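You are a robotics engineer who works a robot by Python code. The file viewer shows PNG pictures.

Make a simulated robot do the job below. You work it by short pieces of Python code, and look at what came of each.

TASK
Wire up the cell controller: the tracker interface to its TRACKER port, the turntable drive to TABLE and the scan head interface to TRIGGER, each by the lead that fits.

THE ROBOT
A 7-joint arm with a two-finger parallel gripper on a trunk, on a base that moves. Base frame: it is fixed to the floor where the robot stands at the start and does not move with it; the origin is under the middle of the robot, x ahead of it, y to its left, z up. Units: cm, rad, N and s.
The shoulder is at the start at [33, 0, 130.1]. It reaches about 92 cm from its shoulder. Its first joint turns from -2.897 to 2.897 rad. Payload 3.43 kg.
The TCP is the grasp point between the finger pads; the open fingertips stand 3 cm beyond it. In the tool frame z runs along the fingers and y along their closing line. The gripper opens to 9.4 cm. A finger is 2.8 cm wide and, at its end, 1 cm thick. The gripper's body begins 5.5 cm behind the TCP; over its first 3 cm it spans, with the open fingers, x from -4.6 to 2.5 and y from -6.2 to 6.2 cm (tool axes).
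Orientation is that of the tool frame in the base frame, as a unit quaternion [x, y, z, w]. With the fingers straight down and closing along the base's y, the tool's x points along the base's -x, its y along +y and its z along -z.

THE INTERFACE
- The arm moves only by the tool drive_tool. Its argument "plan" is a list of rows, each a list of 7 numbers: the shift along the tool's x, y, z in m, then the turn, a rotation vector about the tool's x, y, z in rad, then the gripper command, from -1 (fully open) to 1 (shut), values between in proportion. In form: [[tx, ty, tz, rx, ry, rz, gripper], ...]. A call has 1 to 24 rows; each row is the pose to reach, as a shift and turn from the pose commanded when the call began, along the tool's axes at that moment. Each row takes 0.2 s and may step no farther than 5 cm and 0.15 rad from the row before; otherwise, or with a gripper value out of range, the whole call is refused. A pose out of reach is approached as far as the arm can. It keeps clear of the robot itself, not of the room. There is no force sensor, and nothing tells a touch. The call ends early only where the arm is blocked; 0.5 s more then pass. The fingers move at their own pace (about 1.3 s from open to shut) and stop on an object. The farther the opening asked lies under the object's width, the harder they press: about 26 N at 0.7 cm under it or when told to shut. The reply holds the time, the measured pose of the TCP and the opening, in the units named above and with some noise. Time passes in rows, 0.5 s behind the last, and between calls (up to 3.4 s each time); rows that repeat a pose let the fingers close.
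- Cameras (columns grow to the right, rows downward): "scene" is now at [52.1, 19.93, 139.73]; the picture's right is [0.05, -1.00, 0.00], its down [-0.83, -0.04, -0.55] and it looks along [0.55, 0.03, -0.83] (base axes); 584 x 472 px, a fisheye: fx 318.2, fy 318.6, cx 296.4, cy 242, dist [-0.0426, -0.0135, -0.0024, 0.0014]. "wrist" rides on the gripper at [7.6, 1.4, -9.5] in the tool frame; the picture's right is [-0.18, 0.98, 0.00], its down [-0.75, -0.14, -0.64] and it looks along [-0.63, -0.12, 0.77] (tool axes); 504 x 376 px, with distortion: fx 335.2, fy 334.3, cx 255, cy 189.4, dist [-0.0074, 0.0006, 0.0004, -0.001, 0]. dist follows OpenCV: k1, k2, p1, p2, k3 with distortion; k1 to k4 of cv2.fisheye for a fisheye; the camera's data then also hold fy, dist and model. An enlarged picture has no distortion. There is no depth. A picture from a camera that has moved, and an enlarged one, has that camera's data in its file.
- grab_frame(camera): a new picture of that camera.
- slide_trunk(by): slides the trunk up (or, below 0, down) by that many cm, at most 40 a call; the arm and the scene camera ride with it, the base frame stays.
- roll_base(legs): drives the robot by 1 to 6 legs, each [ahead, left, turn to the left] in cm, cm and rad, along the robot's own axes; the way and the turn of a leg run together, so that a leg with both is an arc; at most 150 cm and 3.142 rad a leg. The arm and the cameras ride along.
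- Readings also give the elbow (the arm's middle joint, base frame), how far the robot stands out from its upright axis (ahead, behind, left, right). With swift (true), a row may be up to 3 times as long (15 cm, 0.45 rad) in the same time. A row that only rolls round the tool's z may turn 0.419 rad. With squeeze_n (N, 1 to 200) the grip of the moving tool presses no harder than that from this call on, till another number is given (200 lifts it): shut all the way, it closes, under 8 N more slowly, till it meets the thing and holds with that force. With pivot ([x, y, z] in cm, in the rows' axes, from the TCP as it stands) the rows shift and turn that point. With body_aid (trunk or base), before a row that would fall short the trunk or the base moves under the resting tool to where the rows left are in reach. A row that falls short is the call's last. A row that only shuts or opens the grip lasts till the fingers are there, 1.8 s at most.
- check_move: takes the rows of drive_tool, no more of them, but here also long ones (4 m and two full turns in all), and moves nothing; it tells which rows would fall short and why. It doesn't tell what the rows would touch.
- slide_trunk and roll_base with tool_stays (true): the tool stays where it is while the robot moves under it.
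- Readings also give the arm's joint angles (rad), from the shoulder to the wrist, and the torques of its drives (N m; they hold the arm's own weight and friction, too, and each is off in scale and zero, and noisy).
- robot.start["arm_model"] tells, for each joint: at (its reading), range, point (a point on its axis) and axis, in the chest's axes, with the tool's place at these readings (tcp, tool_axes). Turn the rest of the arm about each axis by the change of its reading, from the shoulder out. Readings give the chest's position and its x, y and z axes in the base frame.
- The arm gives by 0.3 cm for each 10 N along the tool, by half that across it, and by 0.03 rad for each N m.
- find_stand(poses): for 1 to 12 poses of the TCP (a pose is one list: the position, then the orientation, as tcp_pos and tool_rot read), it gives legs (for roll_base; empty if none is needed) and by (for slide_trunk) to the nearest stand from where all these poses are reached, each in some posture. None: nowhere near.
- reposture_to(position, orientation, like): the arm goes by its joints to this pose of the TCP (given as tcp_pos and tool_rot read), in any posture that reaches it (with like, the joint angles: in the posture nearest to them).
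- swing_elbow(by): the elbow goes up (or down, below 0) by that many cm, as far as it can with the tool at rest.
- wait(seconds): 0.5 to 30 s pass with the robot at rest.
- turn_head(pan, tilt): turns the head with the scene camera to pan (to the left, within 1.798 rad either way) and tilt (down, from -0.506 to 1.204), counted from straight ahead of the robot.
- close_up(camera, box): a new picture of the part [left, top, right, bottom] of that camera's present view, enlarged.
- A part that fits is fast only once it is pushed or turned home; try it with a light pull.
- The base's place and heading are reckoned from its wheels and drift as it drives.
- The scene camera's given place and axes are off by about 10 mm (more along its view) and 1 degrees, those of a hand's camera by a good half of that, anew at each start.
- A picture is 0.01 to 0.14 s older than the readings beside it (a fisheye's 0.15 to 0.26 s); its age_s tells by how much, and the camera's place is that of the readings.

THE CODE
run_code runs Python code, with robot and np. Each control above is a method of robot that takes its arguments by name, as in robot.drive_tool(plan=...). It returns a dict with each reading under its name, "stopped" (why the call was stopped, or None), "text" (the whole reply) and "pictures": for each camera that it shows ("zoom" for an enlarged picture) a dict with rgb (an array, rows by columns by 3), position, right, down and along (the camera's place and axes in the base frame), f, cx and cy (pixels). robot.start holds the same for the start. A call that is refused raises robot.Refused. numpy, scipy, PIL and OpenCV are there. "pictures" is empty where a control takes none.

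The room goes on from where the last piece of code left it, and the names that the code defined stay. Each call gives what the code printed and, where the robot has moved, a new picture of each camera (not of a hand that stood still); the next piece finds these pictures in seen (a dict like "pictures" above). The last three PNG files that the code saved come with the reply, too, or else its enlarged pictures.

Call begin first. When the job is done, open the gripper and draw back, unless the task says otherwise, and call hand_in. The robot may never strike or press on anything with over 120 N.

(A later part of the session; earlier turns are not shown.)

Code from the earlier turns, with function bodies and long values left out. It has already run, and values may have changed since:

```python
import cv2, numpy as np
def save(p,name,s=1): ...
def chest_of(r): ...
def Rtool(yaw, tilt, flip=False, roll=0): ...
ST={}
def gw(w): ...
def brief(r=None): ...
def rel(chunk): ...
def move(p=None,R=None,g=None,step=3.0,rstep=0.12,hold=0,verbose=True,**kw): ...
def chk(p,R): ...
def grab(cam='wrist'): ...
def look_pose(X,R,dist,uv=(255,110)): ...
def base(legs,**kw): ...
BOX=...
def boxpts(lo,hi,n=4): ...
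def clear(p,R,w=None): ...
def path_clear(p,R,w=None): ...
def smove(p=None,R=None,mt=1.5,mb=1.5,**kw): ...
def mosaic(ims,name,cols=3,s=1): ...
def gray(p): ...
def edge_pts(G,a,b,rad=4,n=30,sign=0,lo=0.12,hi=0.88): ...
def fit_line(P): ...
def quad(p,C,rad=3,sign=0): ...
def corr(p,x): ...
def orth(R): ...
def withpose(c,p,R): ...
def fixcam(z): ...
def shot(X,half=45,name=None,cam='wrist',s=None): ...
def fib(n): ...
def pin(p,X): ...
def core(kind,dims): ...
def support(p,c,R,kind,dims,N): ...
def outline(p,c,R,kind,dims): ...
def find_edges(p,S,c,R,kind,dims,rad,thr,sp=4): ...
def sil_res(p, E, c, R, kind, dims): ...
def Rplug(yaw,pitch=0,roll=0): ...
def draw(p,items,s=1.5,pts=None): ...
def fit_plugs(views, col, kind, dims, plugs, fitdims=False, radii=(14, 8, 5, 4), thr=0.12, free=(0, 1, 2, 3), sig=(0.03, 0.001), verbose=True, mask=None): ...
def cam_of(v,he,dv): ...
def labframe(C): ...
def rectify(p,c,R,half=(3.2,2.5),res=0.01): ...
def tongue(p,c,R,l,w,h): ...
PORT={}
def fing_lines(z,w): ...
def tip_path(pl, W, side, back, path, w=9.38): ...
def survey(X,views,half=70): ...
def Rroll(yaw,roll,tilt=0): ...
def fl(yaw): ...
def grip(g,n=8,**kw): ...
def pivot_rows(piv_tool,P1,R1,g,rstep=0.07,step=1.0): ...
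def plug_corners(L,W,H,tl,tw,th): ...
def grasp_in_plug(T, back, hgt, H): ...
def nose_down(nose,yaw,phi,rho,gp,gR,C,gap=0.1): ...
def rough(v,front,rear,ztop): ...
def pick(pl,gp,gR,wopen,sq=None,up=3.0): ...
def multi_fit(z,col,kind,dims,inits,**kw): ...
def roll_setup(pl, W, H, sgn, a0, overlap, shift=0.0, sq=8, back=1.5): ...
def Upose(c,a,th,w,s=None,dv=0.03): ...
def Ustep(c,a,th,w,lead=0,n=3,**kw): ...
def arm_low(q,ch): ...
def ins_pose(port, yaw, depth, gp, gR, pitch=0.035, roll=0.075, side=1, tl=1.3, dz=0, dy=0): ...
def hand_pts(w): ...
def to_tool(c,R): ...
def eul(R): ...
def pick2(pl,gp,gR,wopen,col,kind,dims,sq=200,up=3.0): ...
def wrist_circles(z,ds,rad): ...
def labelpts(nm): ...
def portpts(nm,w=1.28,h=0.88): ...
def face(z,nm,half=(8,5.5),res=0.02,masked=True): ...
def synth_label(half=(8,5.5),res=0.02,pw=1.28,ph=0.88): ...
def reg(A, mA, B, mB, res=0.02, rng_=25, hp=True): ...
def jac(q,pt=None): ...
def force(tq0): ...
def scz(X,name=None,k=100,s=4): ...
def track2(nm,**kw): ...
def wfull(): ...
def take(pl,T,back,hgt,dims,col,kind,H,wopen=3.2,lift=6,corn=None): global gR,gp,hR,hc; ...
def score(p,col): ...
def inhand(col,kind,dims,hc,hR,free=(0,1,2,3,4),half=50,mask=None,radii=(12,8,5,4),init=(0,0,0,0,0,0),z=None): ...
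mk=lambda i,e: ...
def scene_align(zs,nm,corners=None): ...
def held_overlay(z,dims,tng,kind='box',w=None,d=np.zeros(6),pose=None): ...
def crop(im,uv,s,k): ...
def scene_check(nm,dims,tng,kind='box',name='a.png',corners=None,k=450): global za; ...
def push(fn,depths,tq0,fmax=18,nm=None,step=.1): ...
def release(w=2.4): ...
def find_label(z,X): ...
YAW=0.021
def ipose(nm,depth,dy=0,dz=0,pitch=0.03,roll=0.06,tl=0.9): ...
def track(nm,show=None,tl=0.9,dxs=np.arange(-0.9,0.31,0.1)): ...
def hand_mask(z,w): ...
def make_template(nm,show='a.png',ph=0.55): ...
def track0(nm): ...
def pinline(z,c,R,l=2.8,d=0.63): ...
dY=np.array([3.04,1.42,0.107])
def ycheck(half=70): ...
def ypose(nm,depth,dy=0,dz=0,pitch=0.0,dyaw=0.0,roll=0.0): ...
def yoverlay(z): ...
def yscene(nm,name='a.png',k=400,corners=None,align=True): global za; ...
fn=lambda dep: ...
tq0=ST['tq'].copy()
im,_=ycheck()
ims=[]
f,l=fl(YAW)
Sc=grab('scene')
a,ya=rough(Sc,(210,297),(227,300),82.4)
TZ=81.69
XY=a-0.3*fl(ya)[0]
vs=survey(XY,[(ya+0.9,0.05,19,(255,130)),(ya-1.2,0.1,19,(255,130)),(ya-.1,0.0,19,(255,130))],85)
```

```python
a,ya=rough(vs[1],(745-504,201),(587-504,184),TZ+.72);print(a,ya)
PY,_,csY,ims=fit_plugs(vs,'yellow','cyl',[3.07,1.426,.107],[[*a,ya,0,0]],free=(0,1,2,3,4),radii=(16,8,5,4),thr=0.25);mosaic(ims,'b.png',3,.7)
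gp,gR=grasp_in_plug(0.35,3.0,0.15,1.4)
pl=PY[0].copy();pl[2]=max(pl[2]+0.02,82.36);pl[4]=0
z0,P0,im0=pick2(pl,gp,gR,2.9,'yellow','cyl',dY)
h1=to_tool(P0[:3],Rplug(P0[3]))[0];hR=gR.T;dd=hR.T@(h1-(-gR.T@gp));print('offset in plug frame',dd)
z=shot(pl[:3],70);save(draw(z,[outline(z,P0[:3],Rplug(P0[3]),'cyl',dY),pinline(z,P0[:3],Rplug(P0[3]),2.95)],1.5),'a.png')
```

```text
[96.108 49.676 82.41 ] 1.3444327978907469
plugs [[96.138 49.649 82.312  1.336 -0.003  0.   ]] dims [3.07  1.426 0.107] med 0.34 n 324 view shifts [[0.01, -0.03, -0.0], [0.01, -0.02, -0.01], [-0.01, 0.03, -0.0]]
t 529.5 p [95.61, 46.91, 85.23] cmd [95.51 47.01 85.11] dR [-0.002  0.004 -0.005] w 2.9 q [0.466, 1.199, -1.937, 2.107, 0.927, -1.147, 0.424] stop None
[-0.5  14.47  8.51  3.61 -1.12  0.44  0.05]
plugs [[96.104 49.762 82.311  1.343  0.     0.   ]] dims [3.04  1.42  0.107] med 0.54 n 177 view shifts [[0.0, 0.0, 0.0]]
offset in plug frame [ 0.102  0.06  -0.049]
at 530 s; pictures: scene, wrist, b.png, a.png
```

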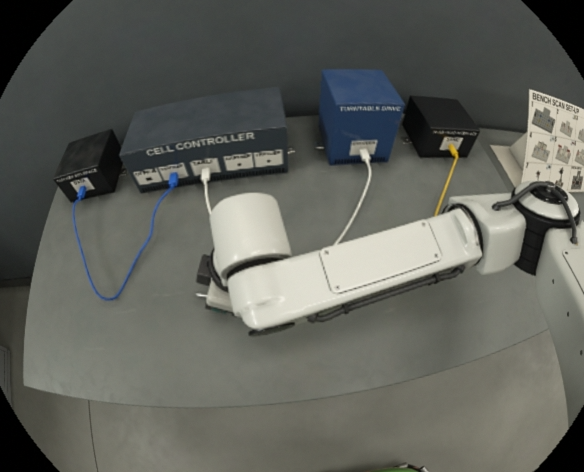

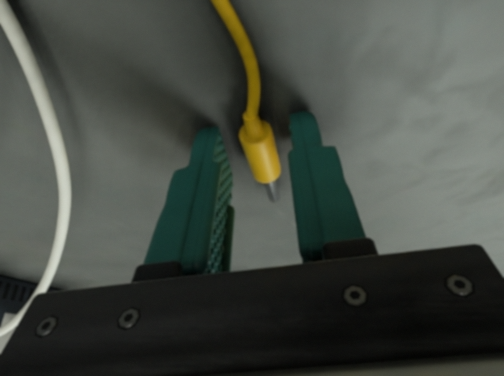

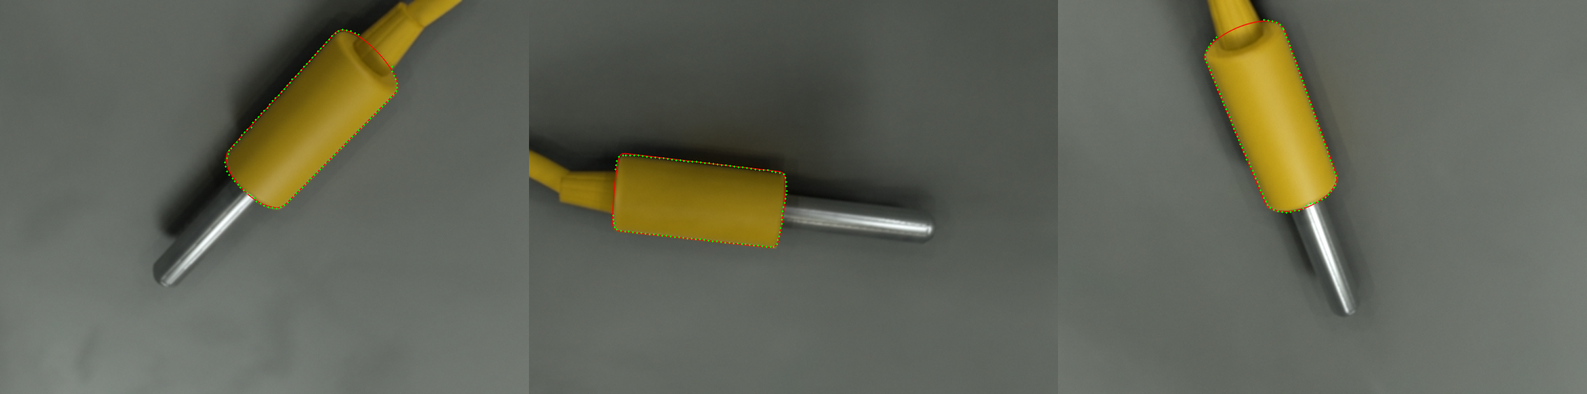

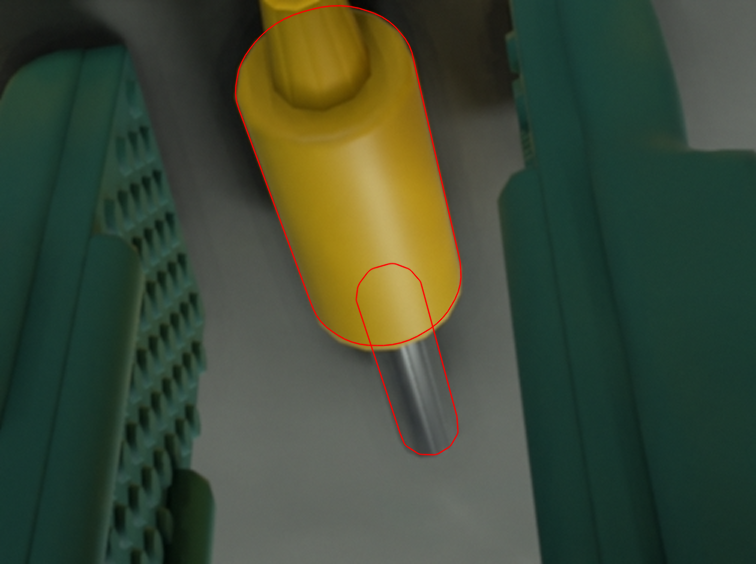

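```python
hc=-gR.T@gp+hR@np.array([0,0,0.03])
grip(1,8,squeeze_n=200)
move(ST['cp']+[0,0,8],step=1,verbose=False)
im2,zY=ycheck();save(im2,'b.png')
gp,gR=-hR.T@hc,hR.T
ST['held']=plug_corners(4.0,1.5,1.5,3.0,0.7,0.7)@hR.T+hc
smove([104,42,96],Rtool(0.4,0.35),step=1.0,rstep=.07)
RO=0.55
p,R=ypose('TRIGGER',-4,dy=-2,dz=5,roll=RO);smove(p,R,step=1.0,rstep=.07)
p,R=ypose('TRIGGER',-1.5,dy=-4.2,dz=-1,roll=RO);smove(p,R,step=.8,hold=2);print(clear(p,R),arm_low(ST['q'],chest_of(ST['r'])))
d=make_template('TRIGGER',ph=0.72)
```

```text
t 531.9 p [95.56, 46.92, 85.23] cmd [95.51 47.01 85.11] dR [-0.001  0.006 -0.001] w 1.24 q [0.466, 1.199, -1.937, 2.107, 0.925, -1.147, 0.424] stop None
t 537.2 p [104.04, 41.84, 96.12] cmd [104.  42.  96.] dR [0.004 0.    0.003] w 1.24 q [0.475, 1.267, -1.684, 2.131, 0.923, -1.518, 1.237] stop None
t 540.2 p [112.9, 34.01, 93.83] cmd [112.86  34.18  93.65] dR [ 0.003 -0.001  0.001] w 1.24 q [0.766, 1.026, -1.546, 1.941, 0.99, -1.138, 1.183] stop None
t 542.6 p [115.46, 31.89, 87.73] cmd [115.41  32.03  87.65] dR [ 0.004 -0.003 -0.001] w 1.24 q [0.764, 0.981, -1.585, 1.772, 1.002, -1.026, 1.04] stop None
{'fing': (2.3, 4.05), 'body': (7.16, 4.24), 'wrist': (11.9, 6.47), 'cam': (9.71, 15.31)} {'wc': array([108.6,  21.5, 104. ]), 'fe': array([103.3,  25.2, 104.1]), 'elbow': array([ 81.9,  -0. , 102.9])}
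label shift [ 0.125 -0.03 ] 0.992
at 543 s; pictures: scene, wrist, b.png, a.png
```

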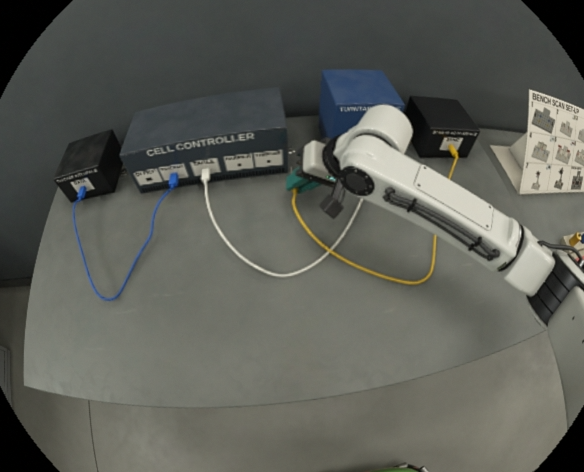

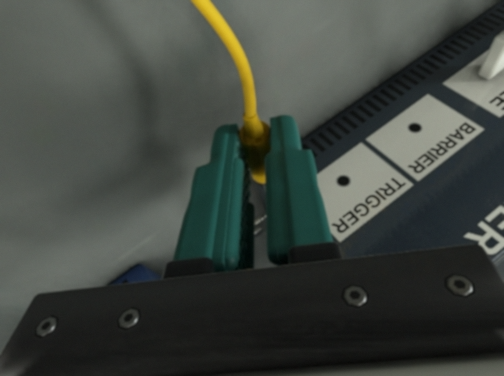

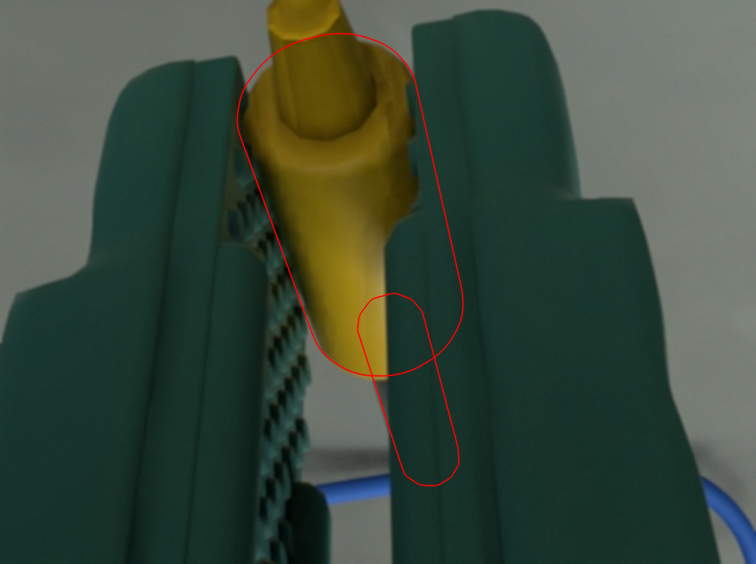

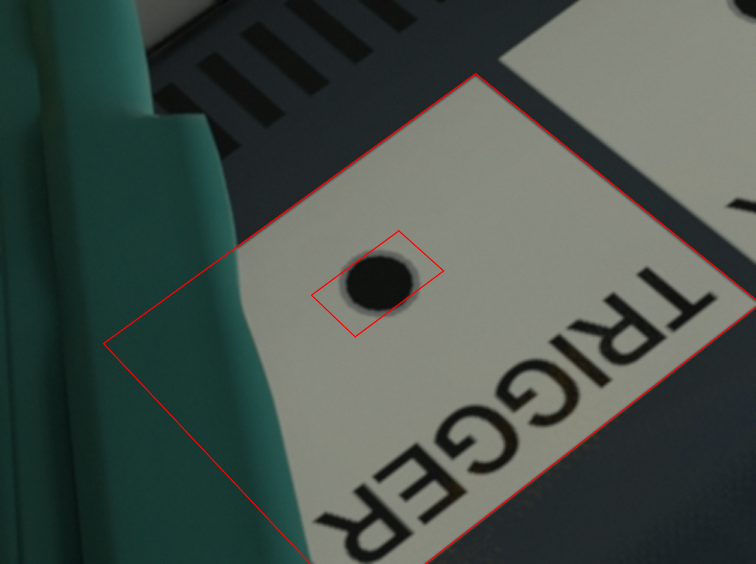

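```python
hc=hc+hR@np.array([0.02,0,0.025]);gp,gR=-hR.T@hc,hR.T
off=np.array([0.0,0.0])
fn=lambda dep:ypose('TRIGGER',dep,dy=off[0],dz=off[1],roll=RO)
p,R=fn(-1.5);smove(p,R,step=.8,verbose=False);p,R=fn(-0.6);move(p,R,step=.25,hold=2);tq0=ST['tq'].copy()
print(clear(*fn(3.0)))
track0('TRIGGER')
z=shot(PORT['TRIGGER'],90);save(draw(z,[pin(z,labelpts('TRIGGER'))[0]]+yoverlay(z),1.5),'b.png')
yscene('TRIGGER')
```

```text
t 545.7 p [116.2, 36.24, 88.61] cmd [116.2   36.39  88.59] dR [ 0.004 -0.003 -0.001] w 1.24 q [0.649, 0.993, -1.555, 1.73, 0.969, -1.028, 1.115] stop None
{'fing': (3.25, -0.34), 'body': (8.11, -0.15), 'wrist': (12.85, 3.67), 'cam': (10.66, 10.92)}
   face shift [-0.011 -0.037] 0.985 label [-0.02  -0.037] 0.997
[ 4.35 -0.78 -3.78  0.43  3.17 -0.58 -3.71  0.92]
at 546 s; pictures: scene, wrist, b.png, a.png
```

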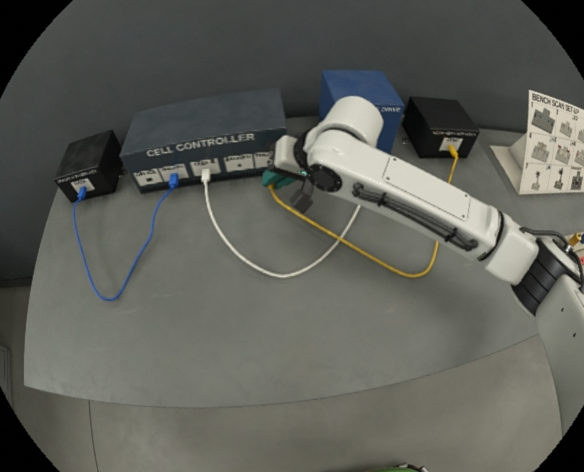

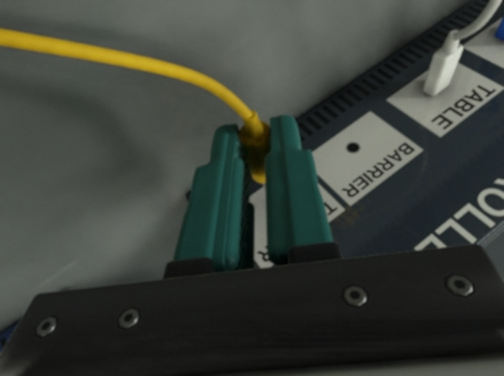

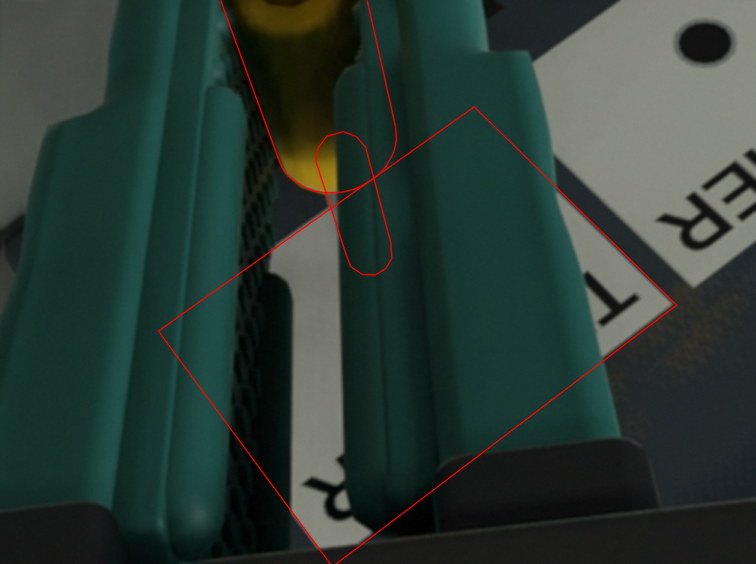

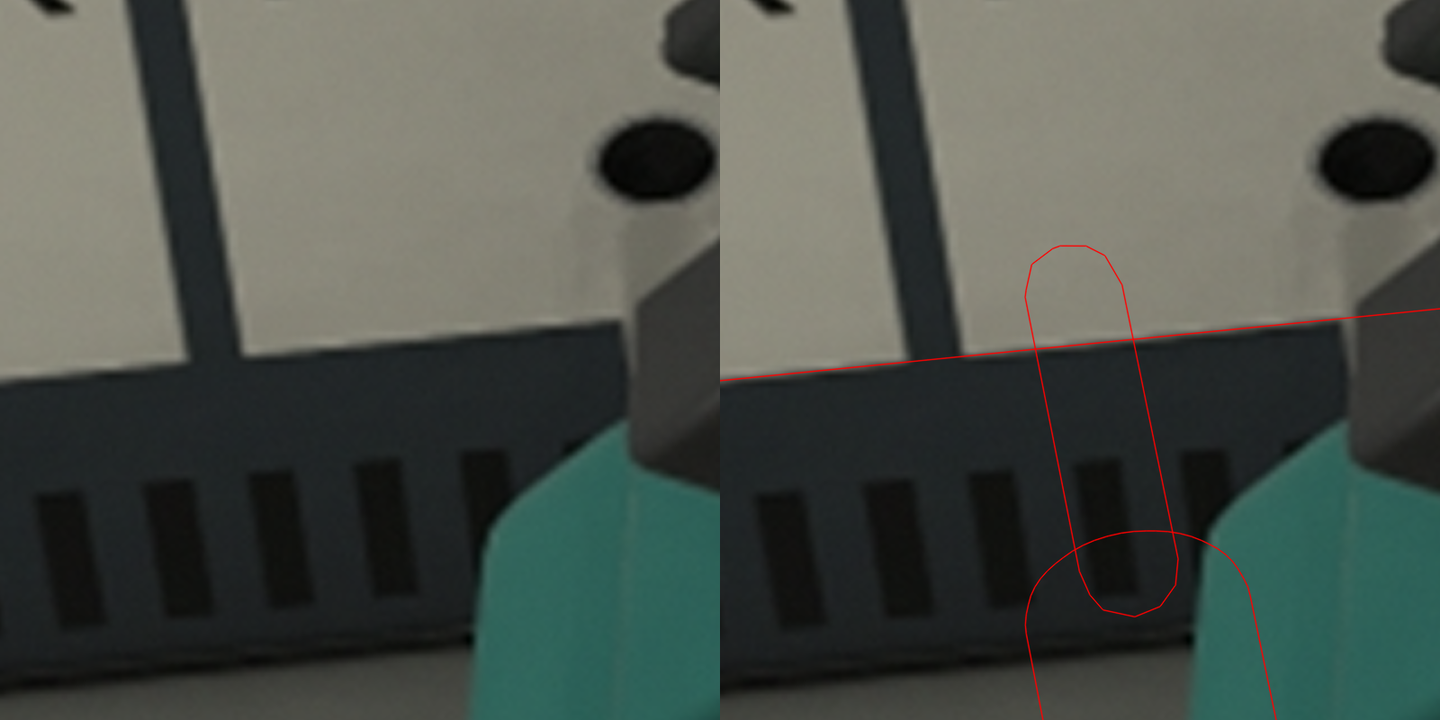

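```python
print(ST['cp'],off,RO)
r=robot.grab_frame(camera='wrist')
from PIL import Image
Image.fromarray(r['pictures']['wrist']['rgb']).resize((1008,752)).save('w.png')
r=robot.grab_frame(camera='scene')
Image.fromarray(r['pictures']['scene']['rgb']).resize((1168,944)).save('s.png')
print(r['text'])
```

```text
[116.195  36.389  88.594] [0. 0.] 0.55
taken
at 546 s; pictures: w.png, s.png
```

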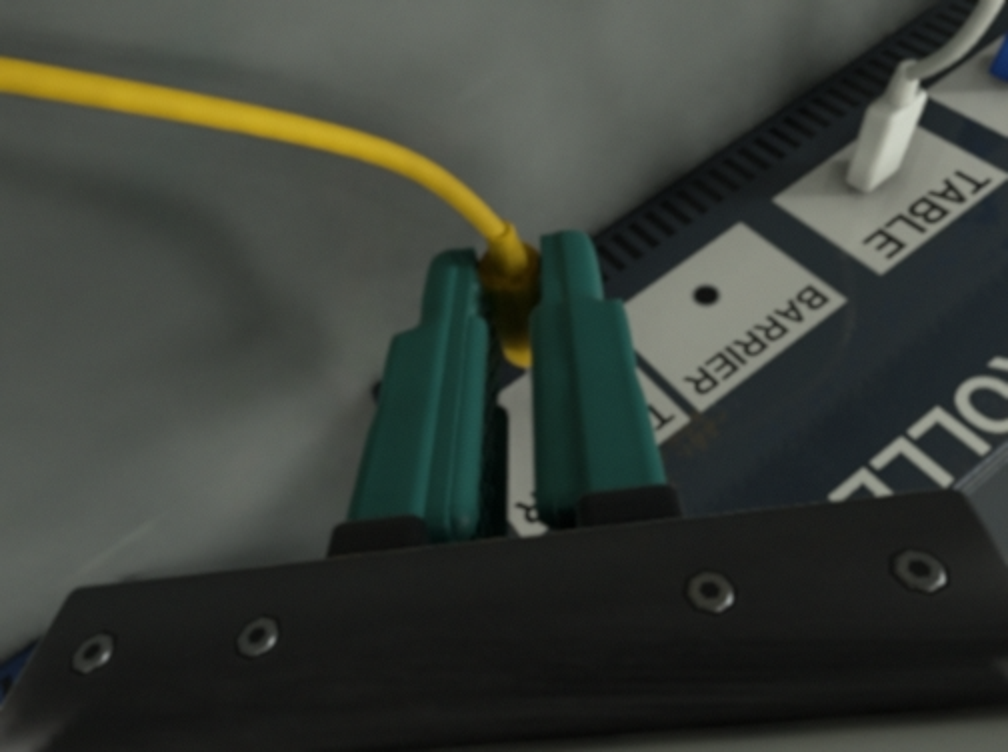

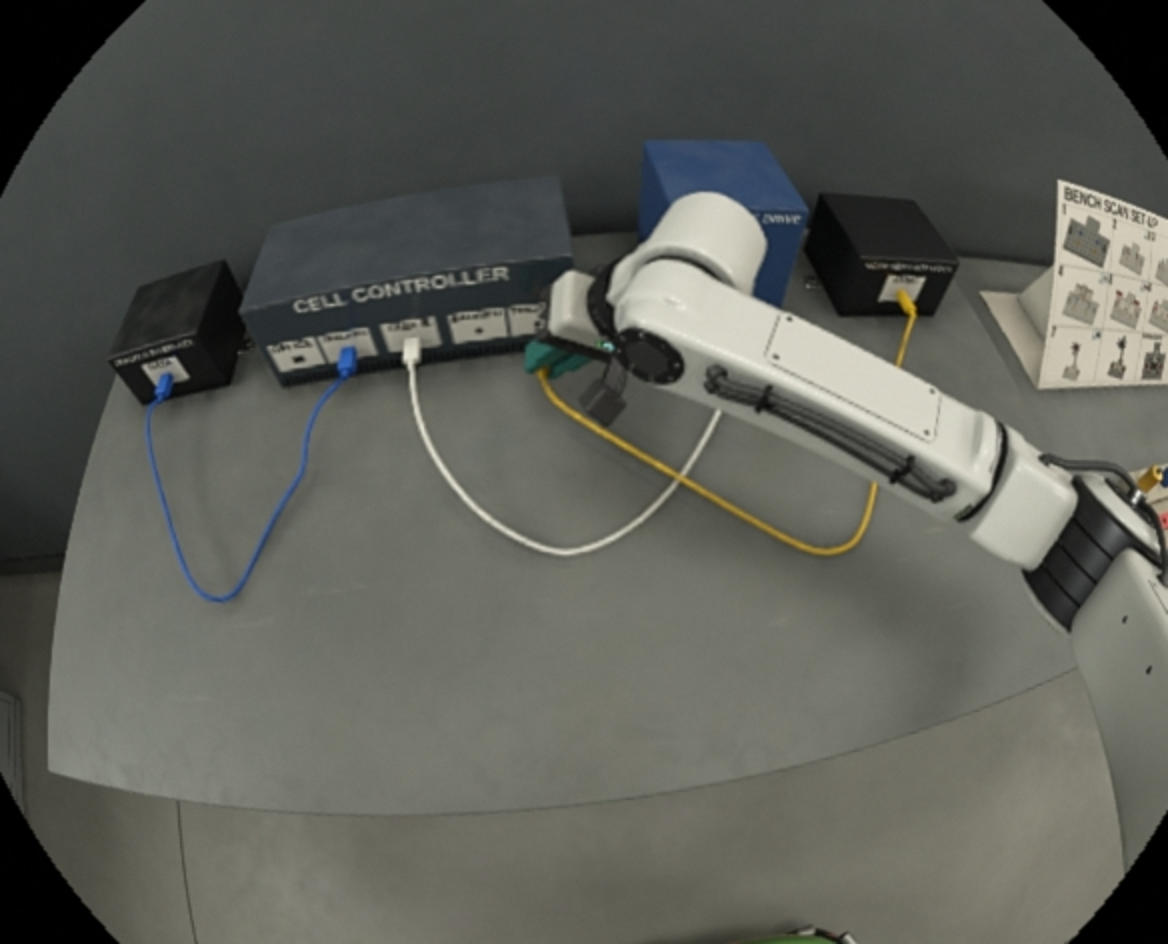

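```python
off=np.array([-0.015,-0.035])
fn=lambda dep:ypose('TRIGGER',dep,dy=off[0],dz=off[1],roll=RO)
push(fn,[-0.3,-0.1,0.1,0.3,0.6],tq0,fmax=9,step=.15)
```

```text
-0.3 F [-1.1 -0.8  1.3] lag [-0.03 -0.13  0.18] dR [ 0.004 -0.003 -0.001] w 1.24
-0.1 F [-0.1 -0.2  0.7] lag [ 0.01 -0.28  0.1 ] dR [ 0.004 -0.003 -0.001] w 1.24
0.1 F [-1.7 -1.4  2. ] lag [ 0.02 -0.02  0.07] dR [ 0.004 -0.003 -0.001] w 1.24
0.3 F [-0.5 -0.7  0.9] lag [ 0.   -0.16  0.08] dR [ 0.004 -0.003 -0.001] w 1.24
0.6 F [0.8 0.1 0. ] lag [-0.03 -0.24  0.11] dR [ 0.004 -0.003 -0.001] w 1.24
at 550 s; pictures: scene, wrist
```

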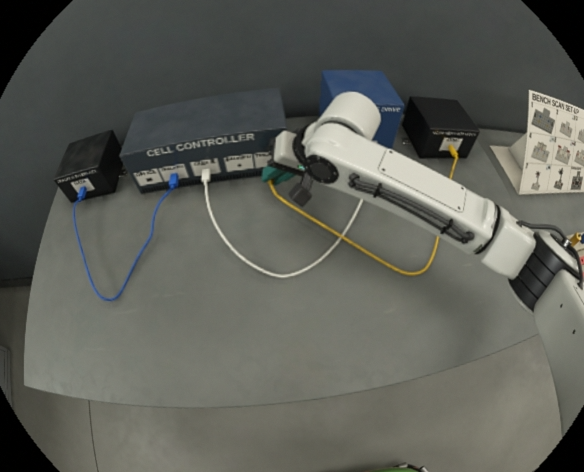

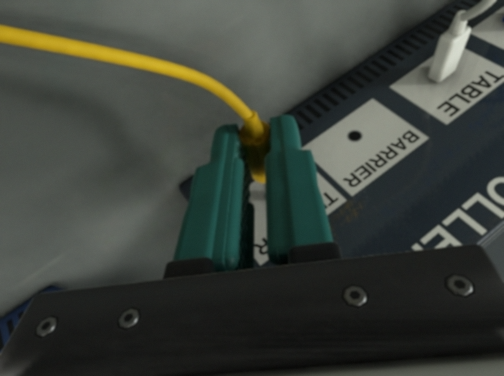

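```python
push(fn,[0.9,1.2,1.5],tq0,fmax=11,step=.15)
scz(PORT['TRIGGER'],'sz.png',k=120,s=3)
im,z=ycheck();save(im,'yc.png')
```

```text
0.9 F [ 0.1 -1.1  0.6] lag [ 0.08 -0.16  0.09] dR [ 0.003 -0.001  0.001] w 1.24
1.2 F [ 2.  -1.5  0.2] lag [-0.21 -0.22  0.03] dR [ 0.003 -0.001  0.001] w 1.24
1.5 F [ 3.1 -0.8 -0.4] lag [-0.   -0.25  0.07] dR [0.005 0.    0.004] w 1.24
at 552 s; pictures: scene, wrist, sz.png, yc.png
```

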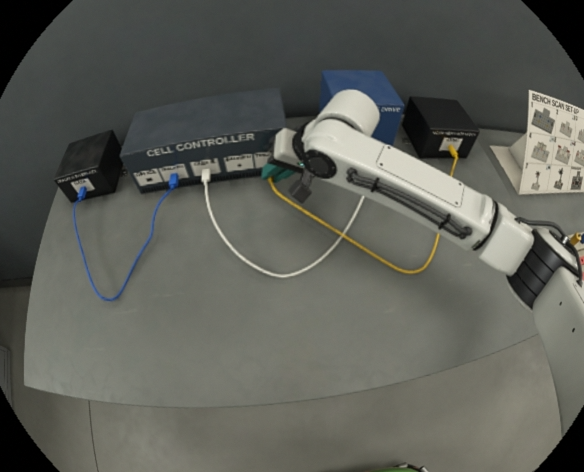

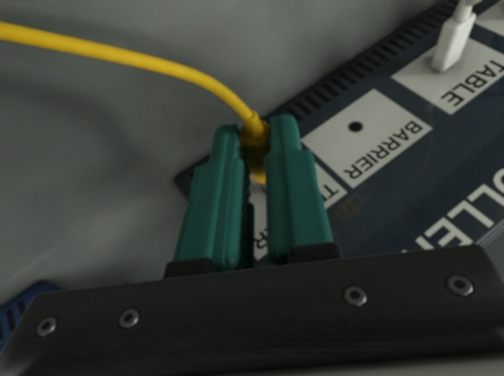

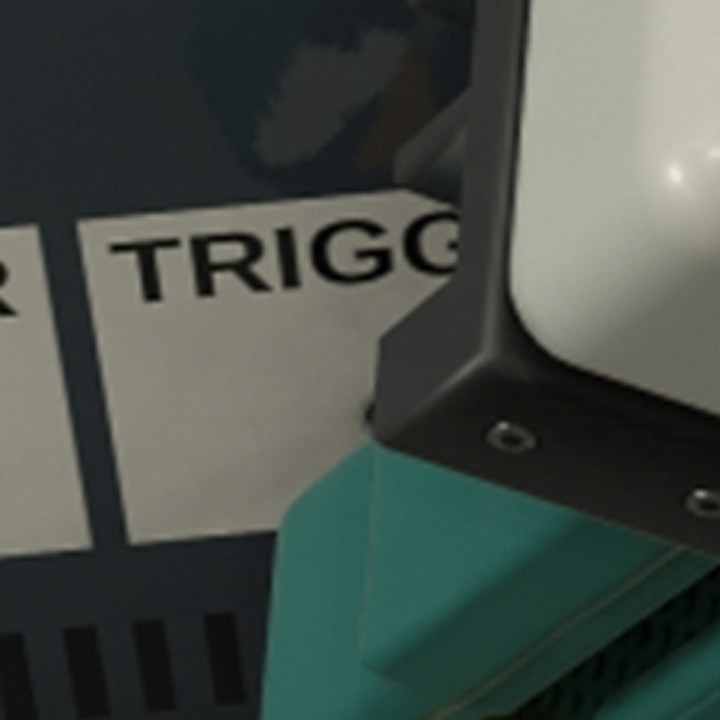

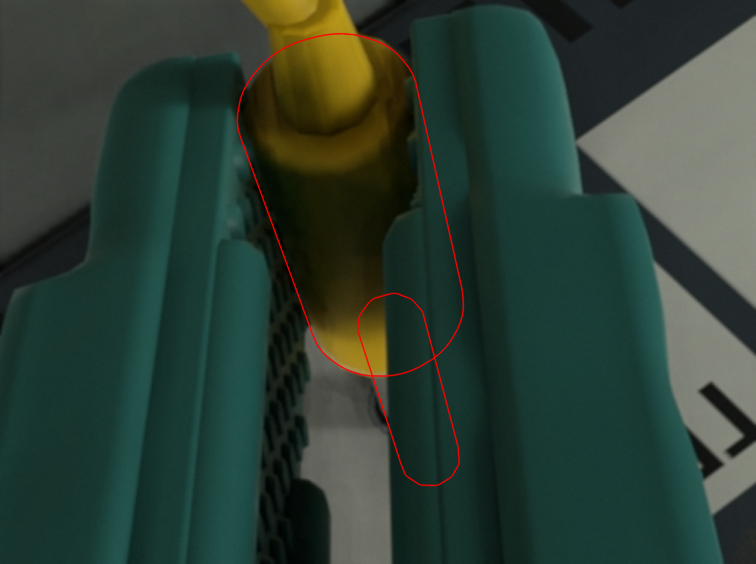

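```python
push(fn,[1.8,2.1,2.4,2.7,3.0,3.2],tq0,fmax=17,step=.15)
im,z=ycheck();save(im,'yc.png')
scz(PORT['TRIGGER']+[-1,0,3],'sz.png',k=280,s=1.5)
```

```text
1.8 F [ 2.7 -1.8  0.2] lag [-0.11 -0.11  0.11] dR [0.005 0.    0.004] w 1.24
2.1 F [ 7.3  0.4 -0.3] lag [-0.27 -0.2   0.23] dR [0.004 0.005 0.003] w 1.24
2.4 F [11.2  0.4  0.9] lag [-0.39 -0.13  0.13] dR [0.003 0.01  0.006] w 1.24
2.7 F [11.1  0.7 -1.3] lag [-0.29 -0.04  0.12] dR [0.001 0.01  0.006] w 1.24
3.0 F [10.4  0.4  1. ] lag [-0.39 -0.09  0.12] dR [0.003 0.012 0.007] w 1.24
3.2 F [10.5  0.7  1.1] lag [-0.48 -0.22  0.18] dR [0.001 0.011 0.004] w 1.24
at 556 s; pictures: scene, wrist, yc.png, sz.png
```

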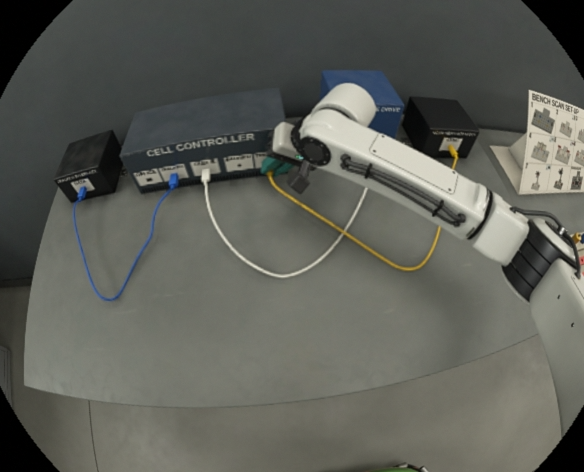

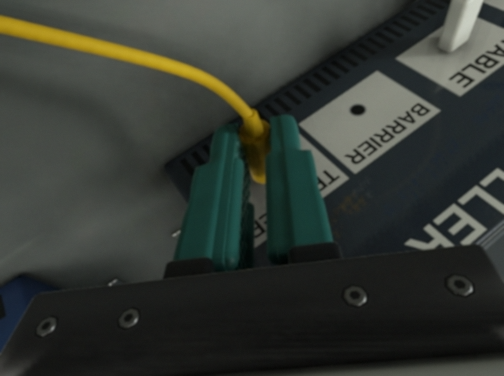

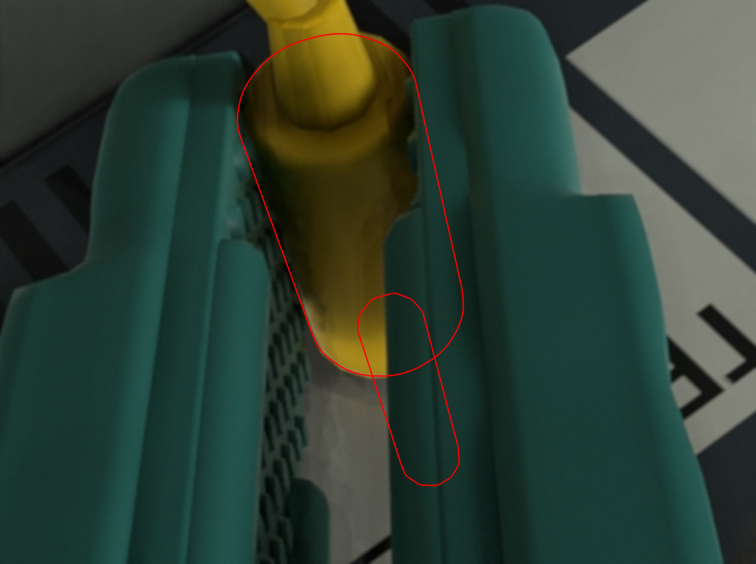

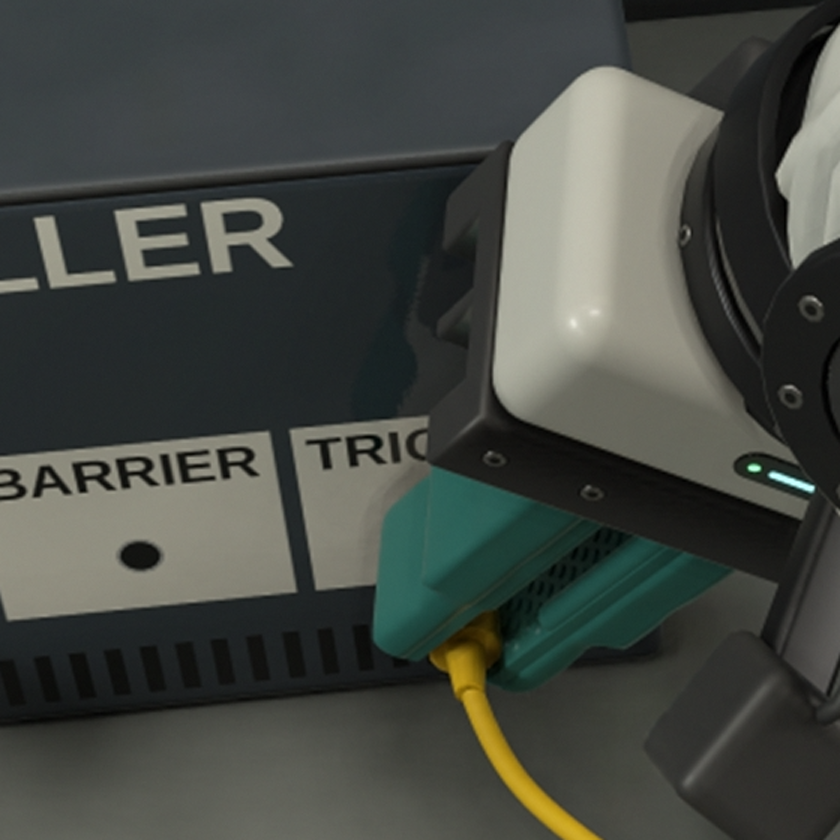

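```python
push(fn,[3.35,3.5,3.65,3.8,3.95],tq0,fmax=22,step=.15)
im,z=ycheck();save(im,'yc.png')
```

```text
3.35 F [10.  -0.1  1.8] lag [-0.31 -0.27  0.19] dR [0.001 0.011 0.004] w 1.24
3.5 F [14.2  2.1  1.7] lag [-0.43 -0.26  0.2 ] dR [-0.001  0.012  0.006] w 1.24
3.65 F [16.8  1.5 -0.3] lag [-0.57 -0.28  0.2 ] dR [0.003 0.014 0.009] w 1.24
3.8 F [20.5  3.4 -0.1] lag [-0.79  0.04  0.17] dR [-0.001  0.02   0.008] w 1.24
3.95 F [26.   4.4 -2.1] lag [-0.9   0.04  0.16] dR [0.002 0.023 0.014] w 1.25
at 559 s; pictures: scene, wrist, yc.png
```

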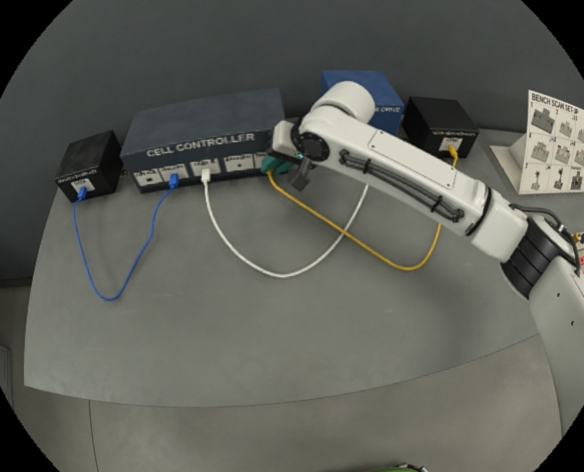

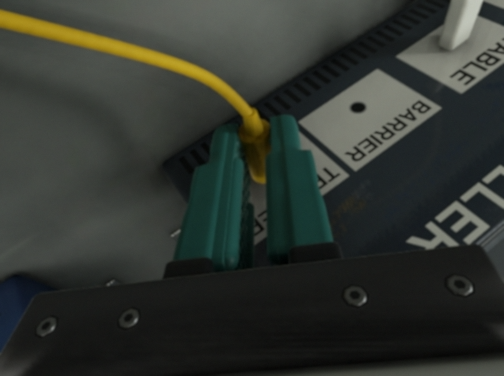

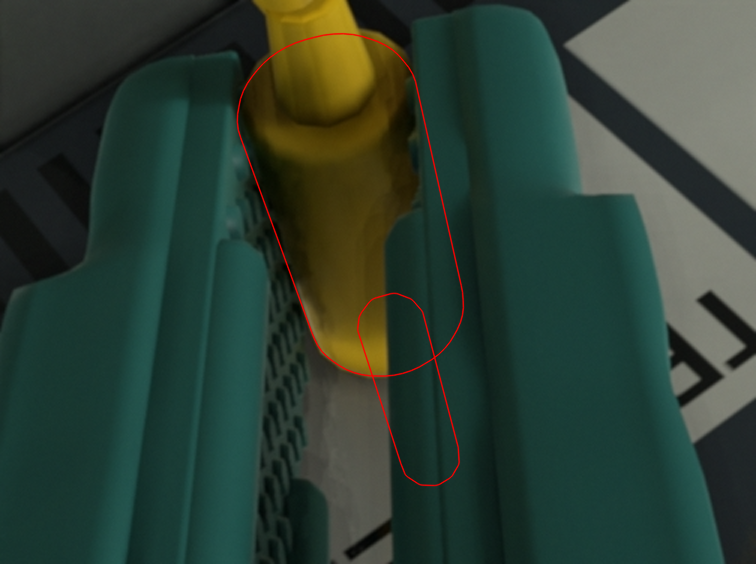

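```python
push(fn,[3.1,2.85],tq0,fmax=12,step=.15)
im1,z=ycheck()
push(fn,[3.8],tq0,fmax=40,step=.15)
push(fn,[3.1],tq0,fmax=40,step=.15)
im2,z=ycheck()
mosaic([im1,im2],'yc.png',2,0.7)
```

```text
3.1 F [ 3.9 -1.   0.4] lag [-0.09  0.07  0.12] dR [0.003 0.002 0.004] w 1.24
2.85 F [-5.1 -2.7  1.6] lag [0.13 0.04 0.15] dR [ 0.004 -0.004 -0.002] w 1.24
3.8 F [19.1  3.6 -1.9] lag [-0.75  0.03  0.16] dR [0.    0.017 0.012] w 1.24
3.1 F [-0.9 -1.1  5. ] lag [-0.09  0.07  0.14] dR [ 0.002  0.002 -0.001] w 1.24
at 565 s; pictures: scene, wrist, yc.png
```

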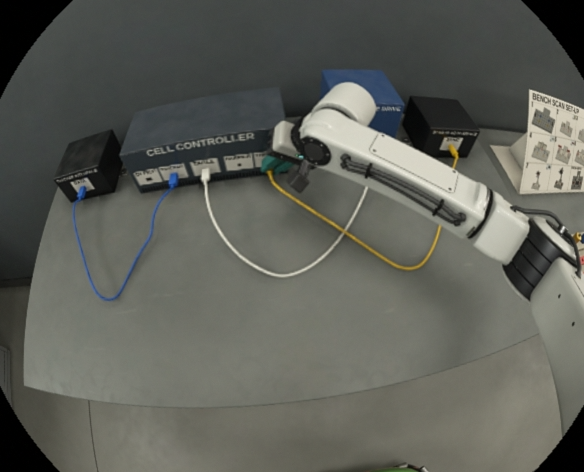

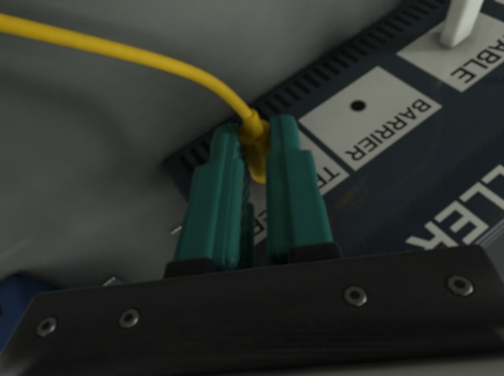

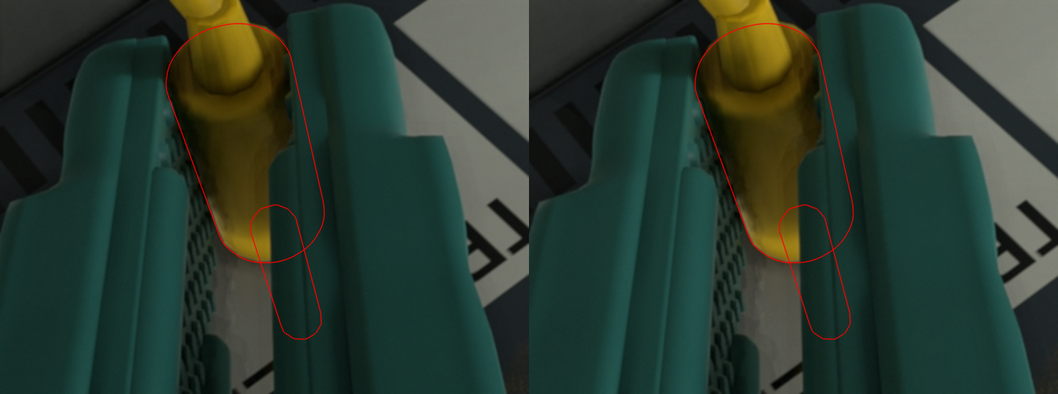

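```python
print(clear(ST['cp'],ST['cR'],3.0), ST['cR'].round(2))
grip(gw(2.8),7); ST['held']=None
print(ST['w'])
im1,z=ycheck()
p=ST['cp']-4.0*ST['cR'][:,2]-0.3*fl(YAW)[0]
print(clear(p,ST['cR']))
move(p,step=0.7,hold=1)
im2,z=ycheck(110)
mosaic([im1,im2],'yc.png',2,0.7)
```

```text
{'fing': (2.75, -0.46), 'body': (8.08, -0.25), 'wrist': (12.82, 3.63), 'cam': (10.63, 10.82)} [[-0.94 -0.02  0.33]
 [ 0.16  0.85  0.5 ]
 [-0.29  0.52 -0.8 ]]
t 566.9 p [119.87, 36.41, 88.89] cmd [119.89  36.45  88.56] dR [-0.     0.004 -0.   ] w 2.85 q [0.562, 1.04, -1.499, 1.581, 1.058, -0.997, 1.037] stop None
2.85
{'fing': (5.99, 1.17), 'body': (11.28, 2.82), 'wrist': (16.02, 5.52), 'cam': (13.83, 12.45)}
t 568.5 p [118.23, 34.36, 91.97] cmd [118.26  34.45  91.76] dR [ 0.002  0.004 -0.   ] w 2.85 q [0.646, 1.065, -1.497, 1.709, 1.07, -1.059, 1.073] stop None
at 569 s; pictures: scene, wrist, yc.png
```

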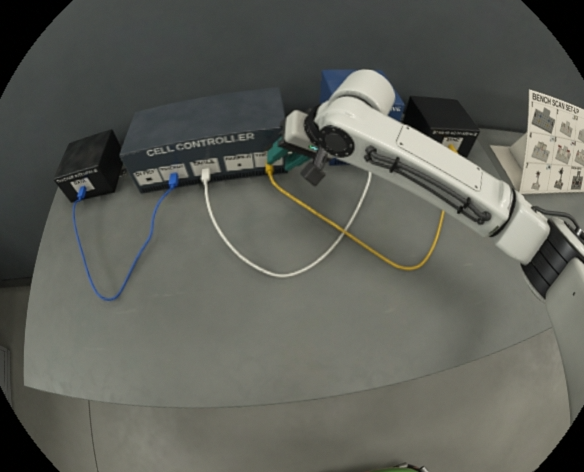

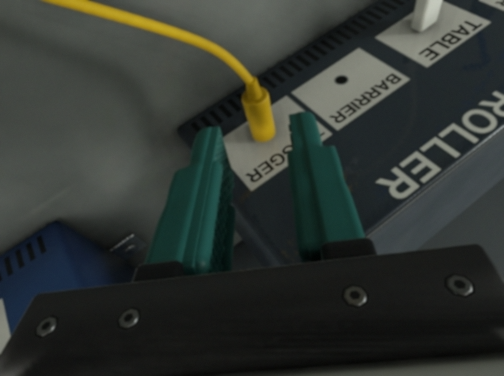

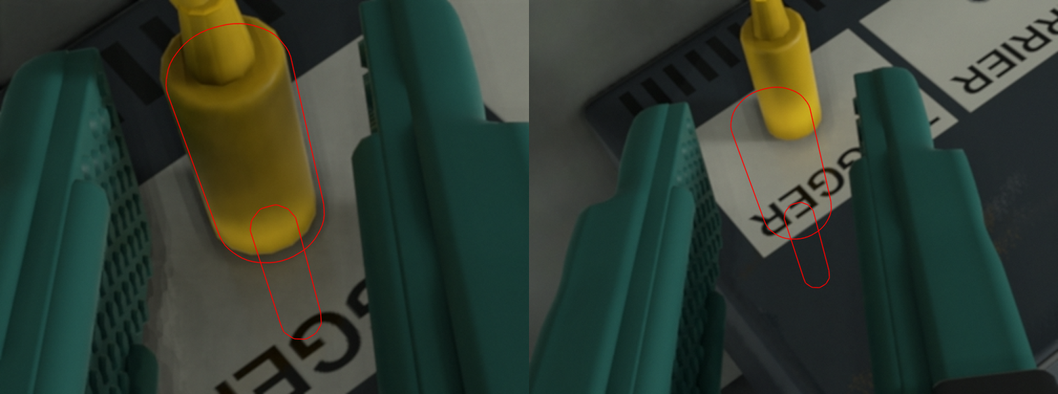

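```python
print(PORT);print(BOX)
smove(ST['cp']+np.array([-7,0,8.]),step=2)
smove(ST['cp']+np.array([-2,0,3.]),Rtool(YAW,0.35),g=-1,step=2,hold=2)
```

```text
{'TRACKER': array([121.723,  58.671,  86.429]), 'DATA': array([122.926,  83.695,  86.488]), 'TABLE': array([122.118,  50.844,  86.388]), 'TRIGGER': array([122.448,  37.929,  86.298]), 'ENCODER': array([123.924,  17.99 ,  86.424]), 'SYNC': array([125.471,  -5.112,  86.384])}
{'ctl': ([121.8, 33, 80], [138, 69, 96]), 'trk': ([122.8, 75, 80], [137, 92, 94]), 'drv': ([123.8, 10, 80], [138, 26, 105]), 'scn': ([125.3, -13, 80], [138, 3, 94])}
t 570.1 p [111.28, 34.21, 100.04] cmd [111.26  34.45  99.76] dR [ 0.     0.002 -0.001] w 2.85 q [0.766, 1.115, -1.477, 2.061, 1.063, -1.23, 1.285] stop None
t 572.3 p [109.28, 34.24, 102.82] cmd [109.26  34.45 102.76] dR [ 0.002  0.    -0.   ] w 9.32 q [0.559, 1.379, -1.553, 2.082, 1.063, -1.637, 1.443] stop None
at 572 s; pictures: scene, wrist
```

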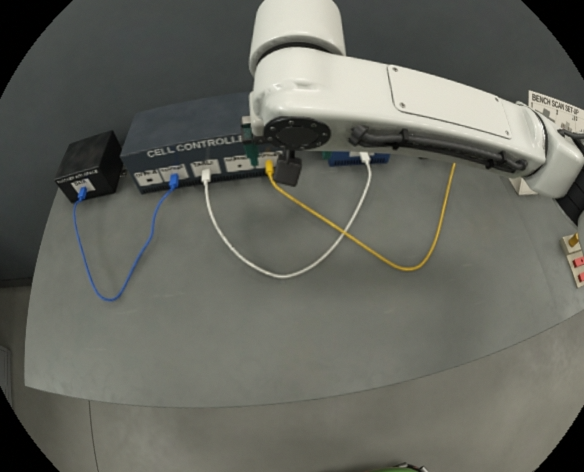

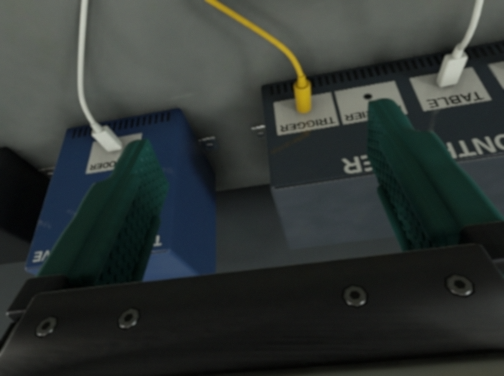

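```python
ims=[]
for nm in ['TRIGGER','TABLE','ENCODER']:
    z=shot(PORT[nm]+[-1.2,0,0],45); ims.append(z['rgb'][::-1,::-1].copy())
mosaic(ims,'fin1.png',3,1.0)
```

```text
at 572 s; pictures: fin1.png
```

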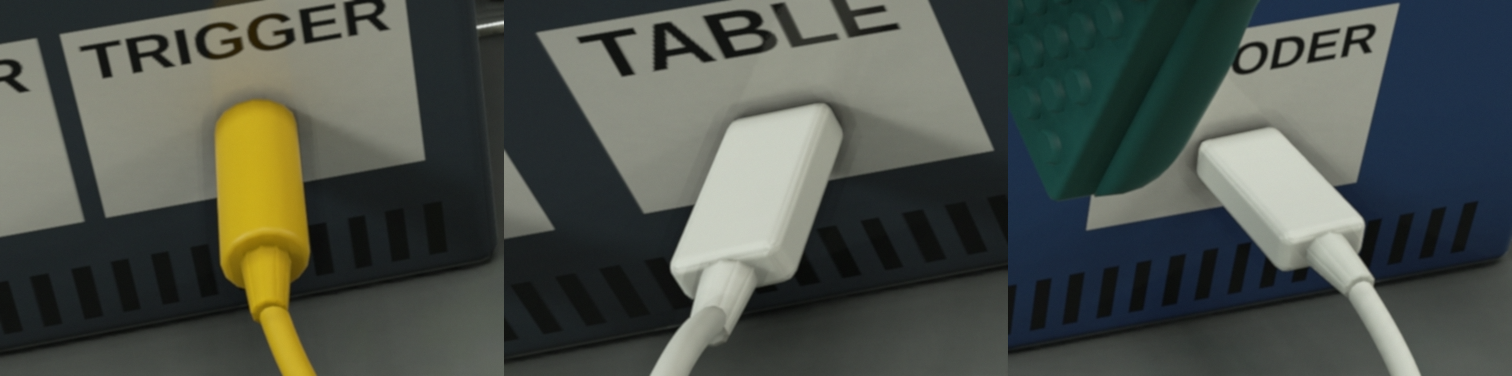

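```python
R1=Rtool(YAW+np.pi/2,0.0)
p1=np.array([121.5,33,113.])
print(clear(p1,R1))
smove(np.array([109.3,34,113.]),step=3)
print(chk(p1,R1))
```

```text
{'fing': (28.31, 5.7), 'body': (36.81, 13.5), 'wrist': (42.81, 19.5), 'cam': (39.42, 16.11)}
t 573.5 p [109.31, 33.74, 113.27] cmd [109.3  34.  113. ] dR [0.004 0.    0.   ] w 9.32 q [0.543, 1.529, -1.353, 2.077, 1.288, -1.74, 1.431] stop None
every row is in reach
None
at 574 s; pictures: scene, wrist
```

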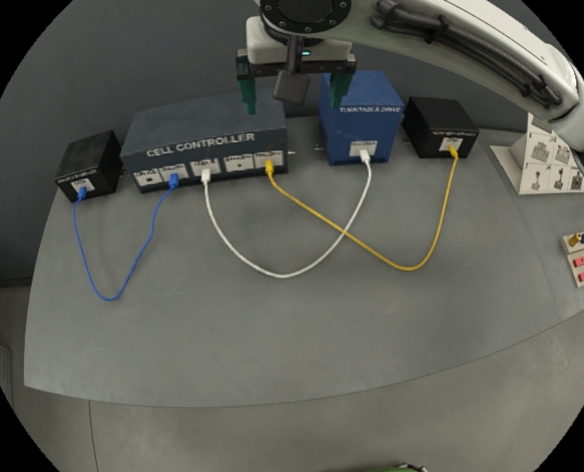

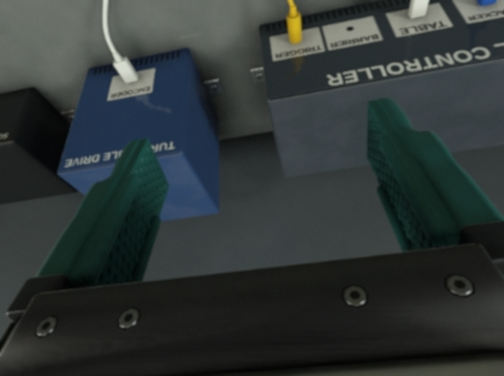

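```python
smove(np.array([112,34,113.]),R1,step=3)
smove(np.array([120.5,34,112.]),R1,step=2.5,hold=2)
ims=[]
for nm,X in [('TRIGGER',PORT['TRIGGER']),('TABLE',PORT['TABLE']),('TRACKER',np.array([122,57.8,86.4]))]:
    z=shot(X+[-1.2,0,0],42); ims.append(z['rgb'].copy())
mosaic(ims,'fin2.png',3,1.0)
```

```text
t 576.8 p [111.95, 33.87, 113.2] cmd [112.  34. 113.] dR [-0.001 -0.001 -0.001] w 9.32 q [0.431, 1.641, -1.372, 1.693, 1.663, -1.761, -0.332] stop None
t 578.4 p [120.56, 33.9, 112.1] cmd [120.5  34.  112. ] dR [-0.    -0.    -0.001] w 9.32 q [0.26, 1.641, -1.41, 1.257, 1.587, -1.744, -0.606] stop None
at 578 s; pictures: scene, wrist, fin2.png
```

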